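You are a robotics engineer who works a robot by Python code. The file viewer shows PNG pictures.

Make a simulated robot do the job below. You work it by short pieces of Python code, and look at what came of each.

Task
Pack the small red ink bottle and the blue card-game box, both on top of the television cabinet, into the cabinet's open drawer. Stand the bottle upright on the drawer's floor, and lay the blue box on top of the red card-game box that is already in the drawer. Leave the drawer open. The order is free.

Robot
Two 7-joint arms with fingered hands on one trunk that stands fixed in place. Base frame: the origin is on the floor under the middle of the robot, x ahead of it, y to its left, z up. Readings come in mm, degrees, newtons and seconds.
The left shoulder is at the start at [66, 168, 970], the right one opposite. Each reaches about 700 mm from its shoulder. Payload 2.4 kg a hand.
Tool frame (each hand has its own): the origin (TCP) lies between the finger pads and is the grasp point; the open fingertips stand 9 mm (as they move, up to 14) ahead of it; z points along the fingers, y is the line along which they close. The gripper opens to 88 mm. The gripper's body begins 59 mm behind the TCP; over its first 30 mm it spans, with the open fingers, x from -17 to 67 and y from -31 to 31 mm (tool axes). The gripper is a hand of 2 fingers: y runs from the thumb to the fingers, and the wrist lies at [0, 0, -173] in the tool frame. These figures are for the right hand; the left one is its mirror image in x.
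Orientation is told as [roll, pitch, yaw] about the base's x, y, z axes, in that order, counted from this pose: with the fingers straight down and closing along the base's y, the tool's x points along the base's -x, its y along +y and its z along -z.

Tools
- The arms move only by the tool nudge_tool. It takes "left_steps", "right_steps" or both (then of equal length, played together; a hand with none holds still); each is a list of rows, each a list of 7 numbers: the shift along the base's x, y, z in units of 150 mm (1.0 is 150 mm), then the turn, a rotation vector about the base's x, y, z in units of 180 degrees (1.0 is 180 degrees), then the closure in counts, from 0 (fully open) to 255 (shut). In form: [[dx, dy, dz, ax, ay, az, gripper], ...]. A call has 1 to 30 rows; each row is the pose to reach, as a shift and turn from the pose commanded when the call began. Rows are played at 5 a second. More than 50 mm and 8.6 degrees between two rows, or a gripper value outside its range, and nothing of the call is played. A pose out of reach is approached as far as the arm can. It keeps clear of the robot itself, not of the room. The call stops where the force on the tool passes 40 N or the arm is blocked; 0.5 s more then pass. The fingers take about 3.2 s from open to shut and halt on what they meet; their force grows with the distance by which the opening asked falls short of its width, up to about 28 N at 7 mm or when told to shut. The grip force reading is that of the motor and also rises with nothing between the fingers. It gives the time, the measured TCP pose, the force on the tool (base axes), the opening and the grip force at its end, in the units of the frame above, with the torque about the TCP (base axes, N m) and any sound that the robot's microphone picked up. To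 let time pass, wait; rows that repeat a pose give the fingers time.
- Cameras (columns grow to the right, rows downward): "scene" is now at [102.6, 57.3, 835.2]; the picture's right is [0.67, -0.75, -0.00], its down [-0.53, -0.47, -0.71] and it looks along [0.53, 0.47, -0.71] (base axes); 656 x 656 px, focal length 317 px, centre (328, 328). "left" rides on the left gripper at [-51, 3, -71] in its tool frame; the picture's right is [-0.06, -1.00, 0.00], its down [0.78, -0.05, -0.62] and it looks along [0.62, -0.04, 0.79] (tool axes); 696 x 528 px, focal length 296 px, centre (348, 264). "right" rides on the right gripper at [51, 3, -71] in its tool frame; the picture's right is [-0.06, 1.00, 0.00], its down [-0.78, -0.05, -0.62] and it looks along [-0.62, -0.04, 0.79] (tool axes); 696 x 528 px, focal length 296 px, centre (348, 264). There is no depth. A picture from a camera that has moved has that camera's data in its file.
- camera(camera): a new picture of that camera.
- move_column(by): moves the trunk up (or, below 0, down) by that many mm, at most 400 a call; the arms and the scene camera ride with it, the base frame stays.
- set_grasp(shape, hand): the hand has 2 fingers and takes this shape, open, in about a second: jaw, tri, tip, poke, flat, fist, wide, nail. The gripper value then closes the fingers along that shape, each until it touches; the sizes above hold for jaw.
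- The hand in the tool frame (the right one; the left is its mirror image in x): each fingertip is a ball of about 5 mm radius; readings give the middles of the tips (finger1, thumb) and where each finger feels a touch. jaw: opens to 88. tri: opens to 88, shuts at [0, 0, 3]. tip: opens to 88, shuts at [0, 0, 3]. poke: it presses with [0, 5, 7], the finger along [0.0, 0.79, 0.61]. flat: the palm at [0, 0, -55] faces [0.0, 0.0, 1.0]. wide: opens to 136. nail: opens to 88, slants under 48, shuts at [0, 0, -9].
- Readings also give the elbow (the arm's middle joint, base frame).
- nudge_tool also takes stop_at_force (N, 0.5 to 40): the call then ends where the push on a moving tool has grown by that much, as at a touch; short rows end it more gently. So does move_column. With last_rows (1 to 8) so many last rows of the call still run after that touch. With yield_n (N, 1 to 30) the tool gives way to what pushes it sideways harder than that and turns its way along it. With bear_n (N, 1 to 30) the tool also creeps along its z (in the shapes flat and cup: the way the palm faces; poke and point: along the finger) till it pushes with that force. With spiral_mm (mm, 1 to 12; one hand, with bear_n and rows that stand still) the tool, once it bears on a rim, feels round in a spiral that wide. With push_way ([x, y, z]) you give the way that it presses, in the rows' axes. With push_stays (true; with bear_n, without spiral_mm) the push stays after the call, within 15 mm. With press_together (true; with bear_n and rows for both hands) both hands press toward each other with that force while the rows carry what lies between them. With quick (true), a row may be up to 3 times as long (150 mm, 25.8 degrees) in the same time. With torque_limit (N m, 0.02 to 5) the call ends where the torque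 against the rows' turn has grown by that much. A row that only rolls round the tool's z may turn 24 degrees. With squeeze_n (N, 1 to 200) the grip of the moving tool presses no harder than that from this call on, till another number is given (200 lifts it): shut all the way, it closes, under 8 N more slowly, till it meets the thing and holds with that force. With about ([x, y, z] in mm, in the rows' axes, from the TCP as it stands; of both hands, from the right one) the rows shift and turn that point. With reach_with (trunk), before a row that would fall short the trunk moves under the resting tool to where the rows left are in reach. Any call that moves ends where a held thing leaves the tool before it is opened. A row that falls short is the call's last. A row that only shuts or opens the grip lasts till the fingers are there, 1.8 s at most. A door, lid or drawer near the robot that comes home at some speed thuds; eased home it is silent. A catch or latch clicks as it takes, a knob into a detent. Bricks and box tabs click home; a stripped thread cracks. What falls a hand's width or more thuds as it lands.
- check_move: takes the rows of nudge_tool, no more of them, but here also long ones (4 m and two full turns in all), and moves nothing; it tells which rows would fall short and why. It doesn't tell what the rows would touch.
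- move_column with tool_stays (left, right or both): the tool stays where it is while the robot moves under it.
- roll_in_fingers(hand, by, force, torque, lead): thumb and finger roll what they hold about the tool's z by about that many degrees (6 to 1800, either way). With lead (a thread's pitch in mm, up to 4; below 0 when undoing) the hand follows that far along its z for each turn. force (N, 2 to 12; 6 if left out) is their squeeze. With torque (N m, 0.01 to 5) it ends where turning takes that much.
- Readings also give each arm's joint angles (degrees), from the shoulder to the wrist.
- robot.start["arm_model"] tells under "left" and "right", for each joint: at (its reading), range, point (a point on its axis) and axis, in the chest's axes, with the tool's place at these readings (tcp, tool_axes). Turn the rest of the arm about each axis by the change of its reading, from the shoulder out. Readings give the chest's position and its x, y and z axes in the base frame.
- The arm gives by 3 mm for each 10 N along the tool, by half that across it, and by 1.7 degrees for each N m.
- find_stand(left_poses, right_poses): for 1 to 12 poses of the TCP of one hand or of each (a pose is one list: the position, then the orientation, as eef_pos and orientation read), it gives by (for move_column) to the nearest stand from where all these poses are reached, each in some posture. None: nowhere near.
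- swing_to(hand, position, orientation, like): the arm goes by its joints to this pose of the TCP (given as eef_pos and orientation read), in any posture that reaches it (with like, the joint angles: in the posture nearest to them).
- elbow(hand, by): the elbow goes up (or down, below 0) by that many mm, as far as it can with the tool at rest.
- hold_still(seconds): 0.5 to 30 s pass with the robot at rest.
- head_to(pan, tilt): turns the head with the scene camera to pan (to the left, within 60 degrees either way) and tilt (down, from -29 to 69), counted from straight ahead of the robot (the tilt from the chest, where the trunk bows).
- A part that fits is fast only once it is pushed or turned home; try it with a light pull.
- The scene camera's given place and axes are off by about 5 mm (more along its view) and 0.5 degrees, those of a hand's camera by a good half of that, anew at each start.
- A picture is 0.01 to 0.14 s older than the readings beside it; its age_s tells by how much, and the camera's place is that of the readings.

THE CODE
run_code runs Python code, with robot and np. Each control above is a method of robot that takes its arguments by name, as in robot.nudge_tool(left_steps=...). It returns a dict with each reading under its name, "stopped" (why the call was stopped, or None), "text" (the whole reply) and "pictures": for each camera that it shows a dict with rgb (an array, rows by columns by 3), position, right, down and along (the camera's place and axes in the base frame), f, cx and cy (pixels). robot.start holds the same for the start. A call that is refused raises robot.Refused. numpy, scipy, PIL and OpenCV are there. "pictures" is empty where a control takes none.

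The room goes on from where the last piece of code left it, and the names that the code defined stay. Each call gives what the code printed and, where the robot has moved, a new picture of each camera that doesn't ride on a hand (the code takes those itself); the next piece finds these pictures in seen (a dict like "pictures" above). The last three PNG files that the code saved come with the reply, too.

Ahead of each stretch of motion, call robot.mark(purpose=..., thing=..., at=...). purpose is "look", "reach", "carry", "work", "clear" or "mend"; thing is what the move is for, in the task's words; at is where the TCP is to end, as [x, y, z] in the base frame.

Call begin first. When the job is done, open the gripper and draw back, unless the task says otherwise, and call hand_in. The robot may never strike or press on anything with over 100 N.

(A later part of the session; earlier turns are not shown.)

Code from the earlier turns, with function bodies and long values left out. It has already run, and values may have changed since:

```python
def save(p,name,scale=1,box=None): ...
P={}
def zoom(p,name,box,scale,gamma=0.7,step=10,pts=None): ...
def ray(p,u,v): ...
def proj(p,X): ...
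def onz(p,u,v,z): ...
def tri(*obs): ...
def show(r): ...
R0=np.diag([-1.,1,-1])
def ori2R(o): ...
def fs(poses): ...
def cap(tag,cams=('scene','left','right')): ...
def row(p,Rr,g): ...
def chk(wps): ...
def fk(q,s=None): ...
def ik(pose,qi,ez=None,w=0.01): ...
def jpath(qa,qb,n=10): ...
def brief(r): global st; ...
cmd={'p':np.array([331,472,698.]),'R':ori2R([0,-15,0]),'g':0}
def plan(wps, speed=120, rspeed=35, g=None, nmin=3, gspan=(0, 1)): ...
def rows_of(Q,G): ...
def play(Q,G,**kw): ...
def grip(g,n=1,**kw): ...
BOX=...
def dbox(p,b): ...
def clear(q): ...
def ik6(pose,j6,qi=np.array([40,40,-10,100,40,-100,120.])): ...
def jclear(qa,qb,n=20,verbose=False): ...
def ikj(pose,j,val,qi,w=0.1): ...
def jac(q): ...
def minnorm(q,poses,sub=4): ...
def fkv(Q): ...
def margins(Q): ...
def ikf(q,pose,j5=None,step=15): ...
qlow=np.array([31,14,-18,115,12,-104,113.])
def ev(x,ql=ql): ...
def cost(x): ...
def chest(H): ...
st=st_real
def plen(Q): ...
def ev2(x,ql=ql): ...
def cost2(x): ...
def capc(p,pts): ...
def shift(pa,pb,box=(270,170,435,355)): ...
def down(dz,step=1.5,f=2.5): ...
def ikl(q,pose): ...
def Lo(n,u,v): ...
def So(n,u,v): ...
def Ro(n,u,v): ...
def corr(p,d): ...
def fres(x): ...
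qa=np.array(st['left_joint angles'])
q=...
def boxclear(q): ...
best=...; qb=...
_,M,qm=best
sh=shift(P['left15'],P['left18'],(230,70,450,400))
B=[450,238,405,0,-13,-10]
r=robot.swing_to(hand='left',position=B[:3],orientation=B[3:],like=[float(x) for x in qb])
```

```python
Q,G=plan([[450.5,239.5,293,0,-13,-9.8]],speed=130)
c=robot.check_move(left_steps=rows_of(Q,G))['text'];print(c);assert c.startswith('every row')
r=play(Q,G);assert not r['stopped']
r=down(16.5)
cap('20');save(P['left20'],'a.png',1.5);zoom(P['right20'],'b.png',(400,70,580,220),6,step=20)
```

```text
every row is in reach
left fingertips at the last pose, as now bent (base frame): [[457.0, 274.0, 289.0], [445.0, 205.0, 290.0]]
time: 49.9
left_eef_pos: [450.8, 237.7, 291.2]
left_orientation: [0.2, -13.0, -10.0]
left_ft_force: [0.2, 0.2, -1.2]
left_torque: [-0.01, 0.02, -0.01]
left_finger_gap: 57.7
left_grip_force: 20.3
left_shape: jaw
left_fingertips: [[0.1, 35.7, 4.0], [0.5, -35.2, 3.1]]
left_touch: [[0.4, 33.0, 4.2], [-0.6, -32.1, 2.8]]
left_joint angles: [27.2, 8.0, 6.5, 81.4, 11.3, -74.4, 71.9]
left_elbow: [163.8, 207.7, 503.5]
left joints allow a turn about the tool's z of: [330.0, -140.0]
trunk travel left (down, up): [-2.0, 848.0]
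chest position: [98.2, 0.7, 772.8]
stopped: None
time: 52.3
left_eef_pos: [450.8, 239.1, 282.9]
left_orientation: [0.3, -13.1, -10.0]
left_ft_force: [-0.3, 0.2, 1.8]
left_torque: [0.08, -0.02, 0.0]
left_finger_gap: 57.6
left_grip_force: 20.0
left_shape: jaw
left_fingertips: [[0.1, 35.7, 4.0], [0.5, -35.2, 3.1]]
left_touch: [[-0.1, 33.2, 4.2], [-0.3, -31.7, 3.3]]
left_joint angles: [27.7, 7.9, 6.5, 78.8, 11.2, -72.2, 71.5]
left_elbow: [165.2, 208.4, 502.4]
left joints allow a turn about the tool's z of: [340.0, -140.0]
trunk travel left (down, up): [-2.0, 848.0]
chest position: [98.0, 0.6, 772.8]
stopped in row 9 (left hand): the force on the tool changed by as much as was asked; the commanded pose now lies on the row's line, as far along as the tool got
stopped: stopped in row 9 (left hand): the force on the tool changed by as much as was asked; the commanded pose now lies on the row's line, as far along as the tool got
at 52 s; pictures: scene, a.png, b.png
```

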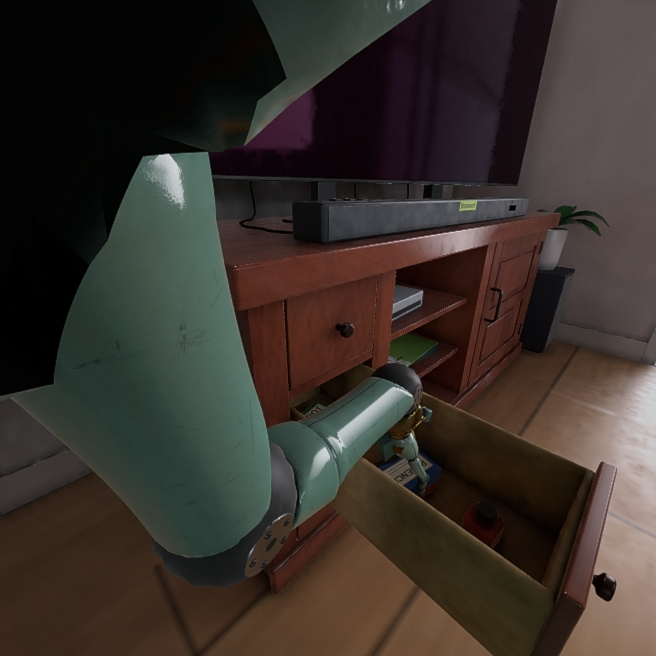

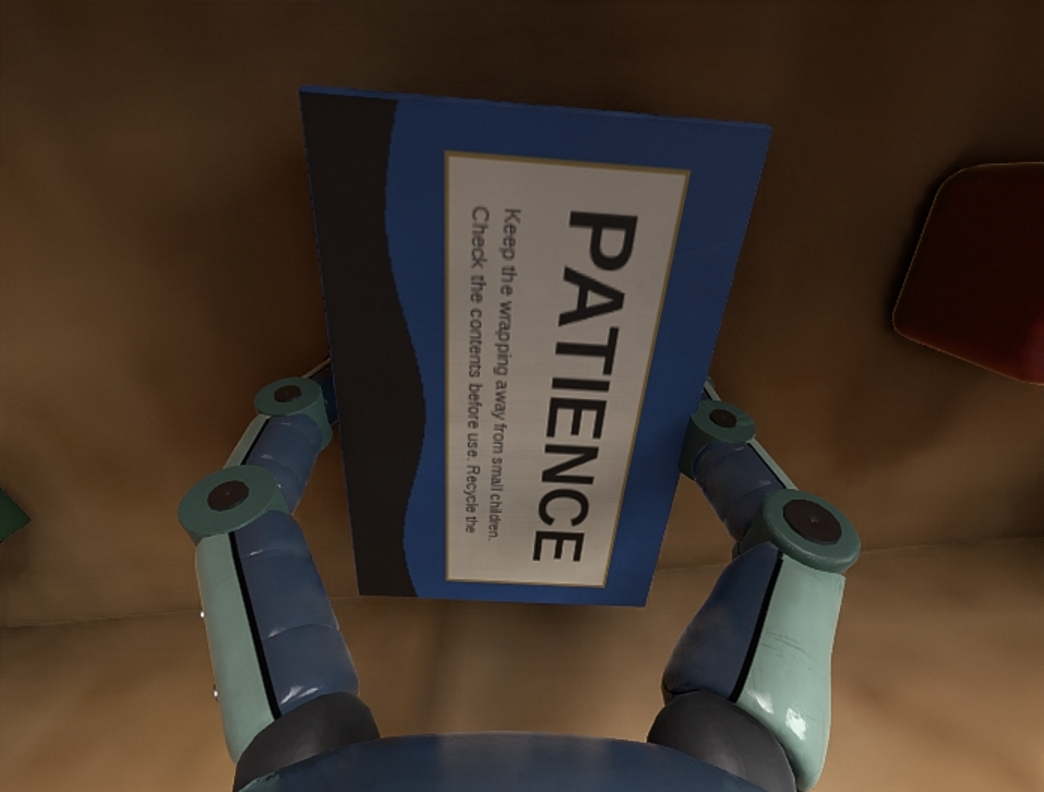

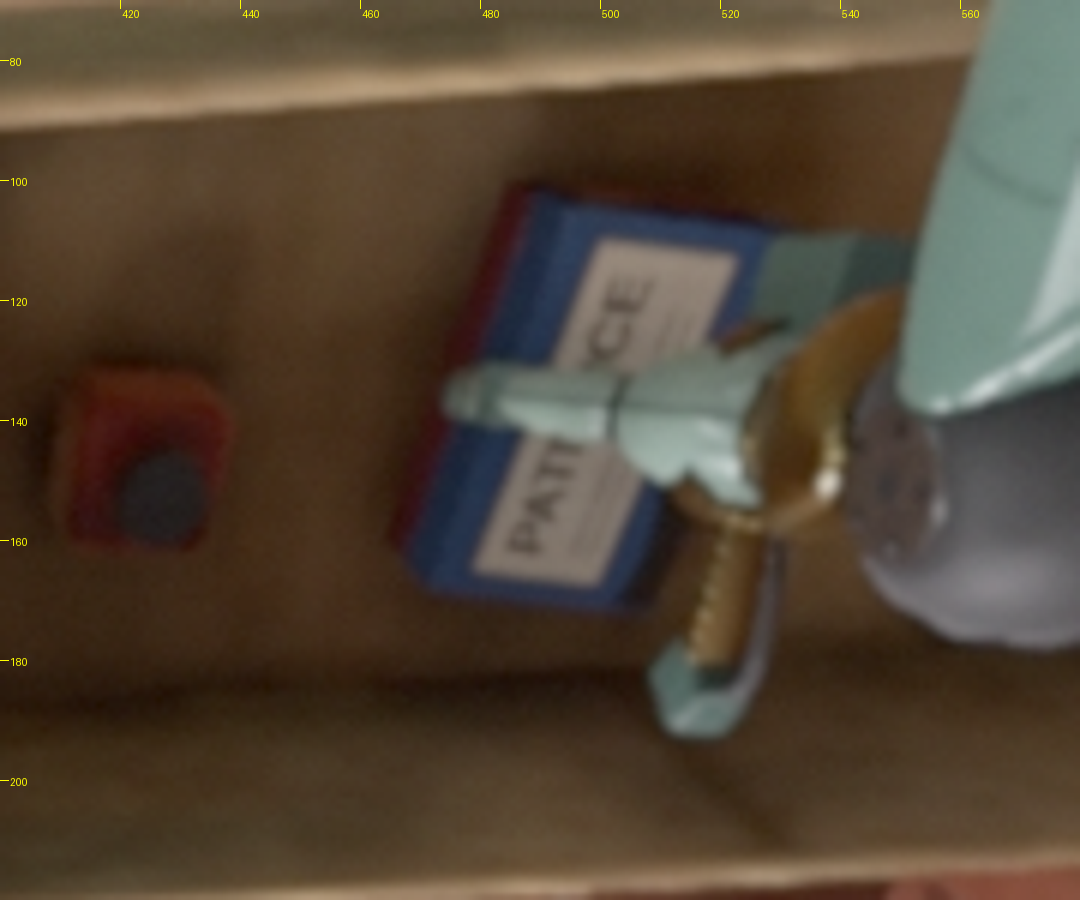

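```python
robot.mark(purpose='clear',thing='blue card-game box',at=[430,200,475])
r=grip(0)
assert r['left_finger_gap']>80
Q,G=plan([[449,239,350,0,-13,-10],[430,200,475,0,-22,-10]],speed=140)
q=np.array(st['left_joint angles'])
for pose in Q: q=ikl(q,pose)
print(q.round(0),margins(q))
c=robot.check_move(left_steps=rows_of(Q,G))['text'];print(c);assert c.startswith('every row') and min(margins(q)[0].values())>30
r=play(Q,G)
cap('21');save(P['left21'],'a.png',1.5);zoom(P['right21'],'b.png',(340,40,690,280),3,step=20);zoom(P['scene21'],'c.png',(340,400,560,580),5,step=20)
```

```text
time: 53.5
left_eef_pos: [451.0, 239.2, 282.7]
left_orientation: [0.2, -13.1, -10.0]
left_ft_force: [-0.2, 0.7, -0.1]
left_mean force: [-0.19, 0.02, 0.15]
left_torque: [0.0, 0.02, -0.02]
left_finger_gap: 87.5
left_grip_force: 0.0
left_shape: jaw
left_fingertips: [[1.4, 50.4, 2.7], [-0.4, -49.6, 2.8]]
left_joint angles: [27.8, 7.9, 6.5, 78.7, 11.3, -72.2, 71.4]
left_elbow: [165.2, 208.4, 502.4]
left joints allow a turn about the tool's z of: [340.0, -140.0]
trunk travel left (down, up): [-2.0, 848.0]
chest position: [98.1, 0.7, 772.8]
stopped: None
[  26.    6.    7.  125.   12. -107.   80.] ({'up': np.float64(160.77407864207046), 'fore': np.float64(109.87656918977623), 'hand': np.float64(110.28427707996337), 'cam': np.float64(139.63417273493837), 'tcp': np.float64(69.70602499306862), 'torso': np.float64(131.6197101211726)}, np.float64(7.025135091323946))
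every row is in reach
left fingertips at the last pose, as now bent (base frame): [[439.0, 249.0, 472.0], [422.0, 151.0, 472.0]]
time: 55.9
left_eef_pos: [427.2, 199.6, 474.5]
left_orientation: [-0.3, -21.8, -9.9]
left_ft_force: [0.3, -0.1, 0.2]
left_torque: [0.01, 0.04, 0.01]
left_finger_gap: 87.9
left_grip_force: 0.1
left_shape: jaw
left_fingertips: [[1.4, 50.4, 2.7], [-0.4, -49.6, 2.8]]
left_joint angles: [25.0, 5.3, 7.3, 126.6, 11.8, -108.1, 79.4]
left_elbow: [153.9, 195.6, 498.6]
left joints allow a turn about the tool's z of: [310.0, -10.0]
trunk travel left (down, up): [-2.0, 848.0]
chest position: [98.0, 0.6, 772.8]
stopped: None
at 56 s; pictures: scene, a.png, b.png, c.png
```

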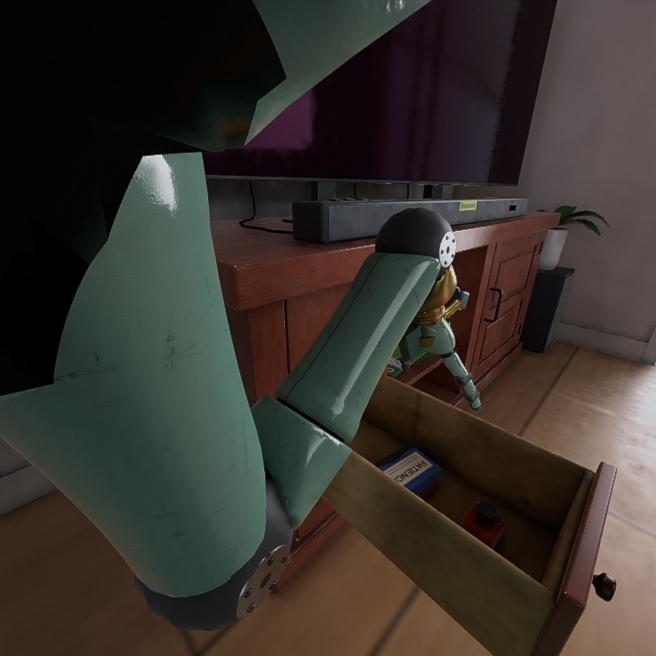

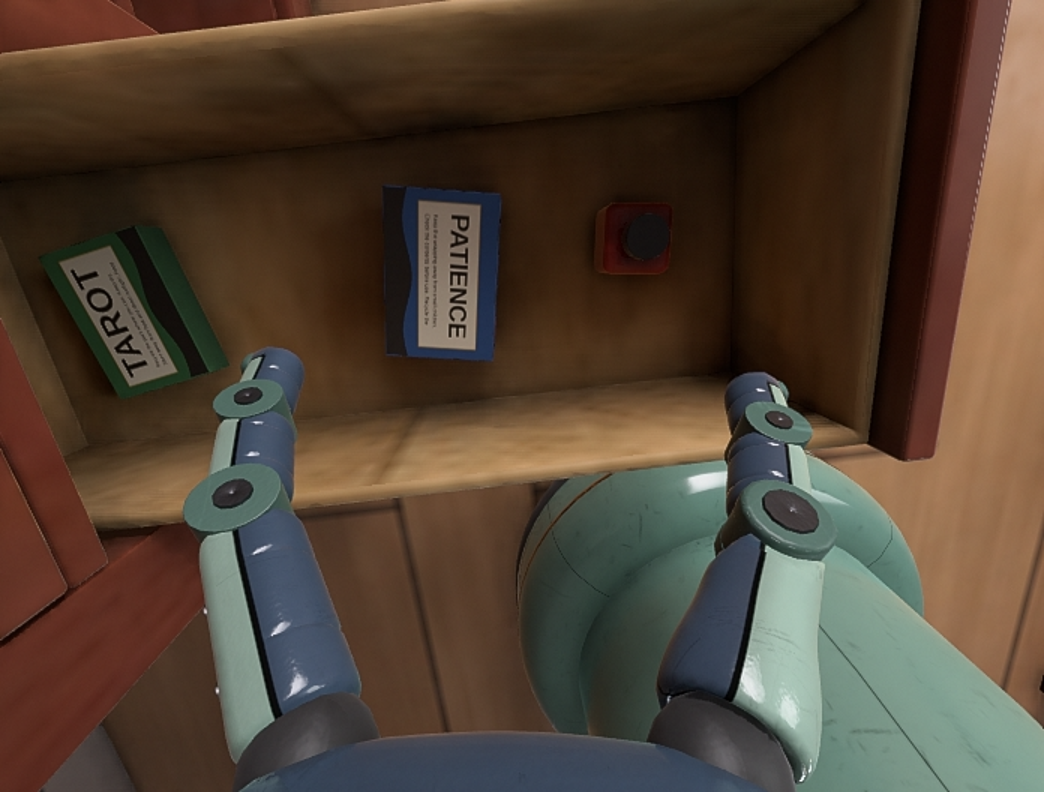

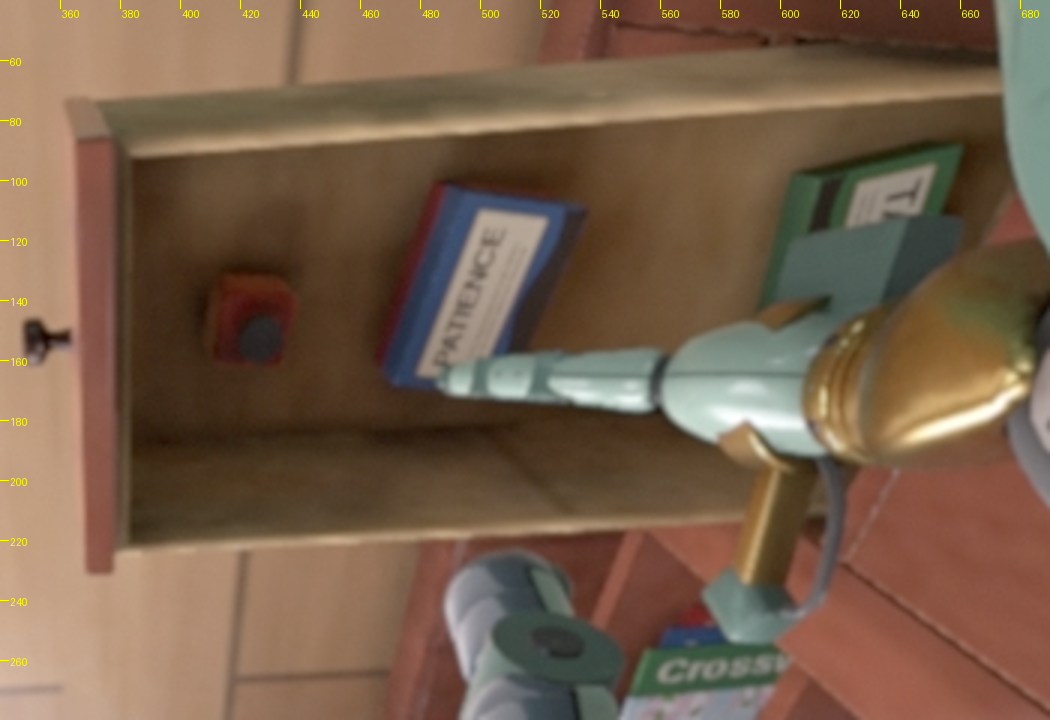

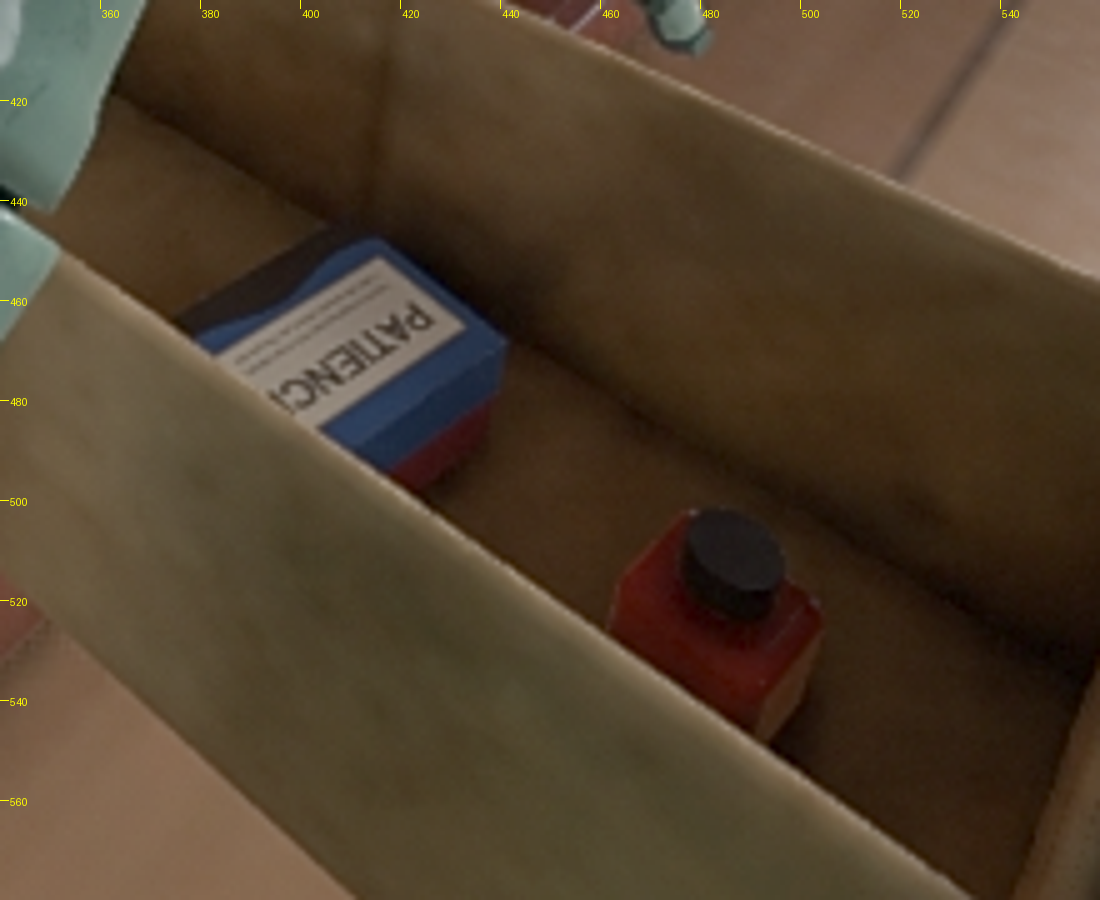

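Request:
hand_in()

```text
Handed in.
```

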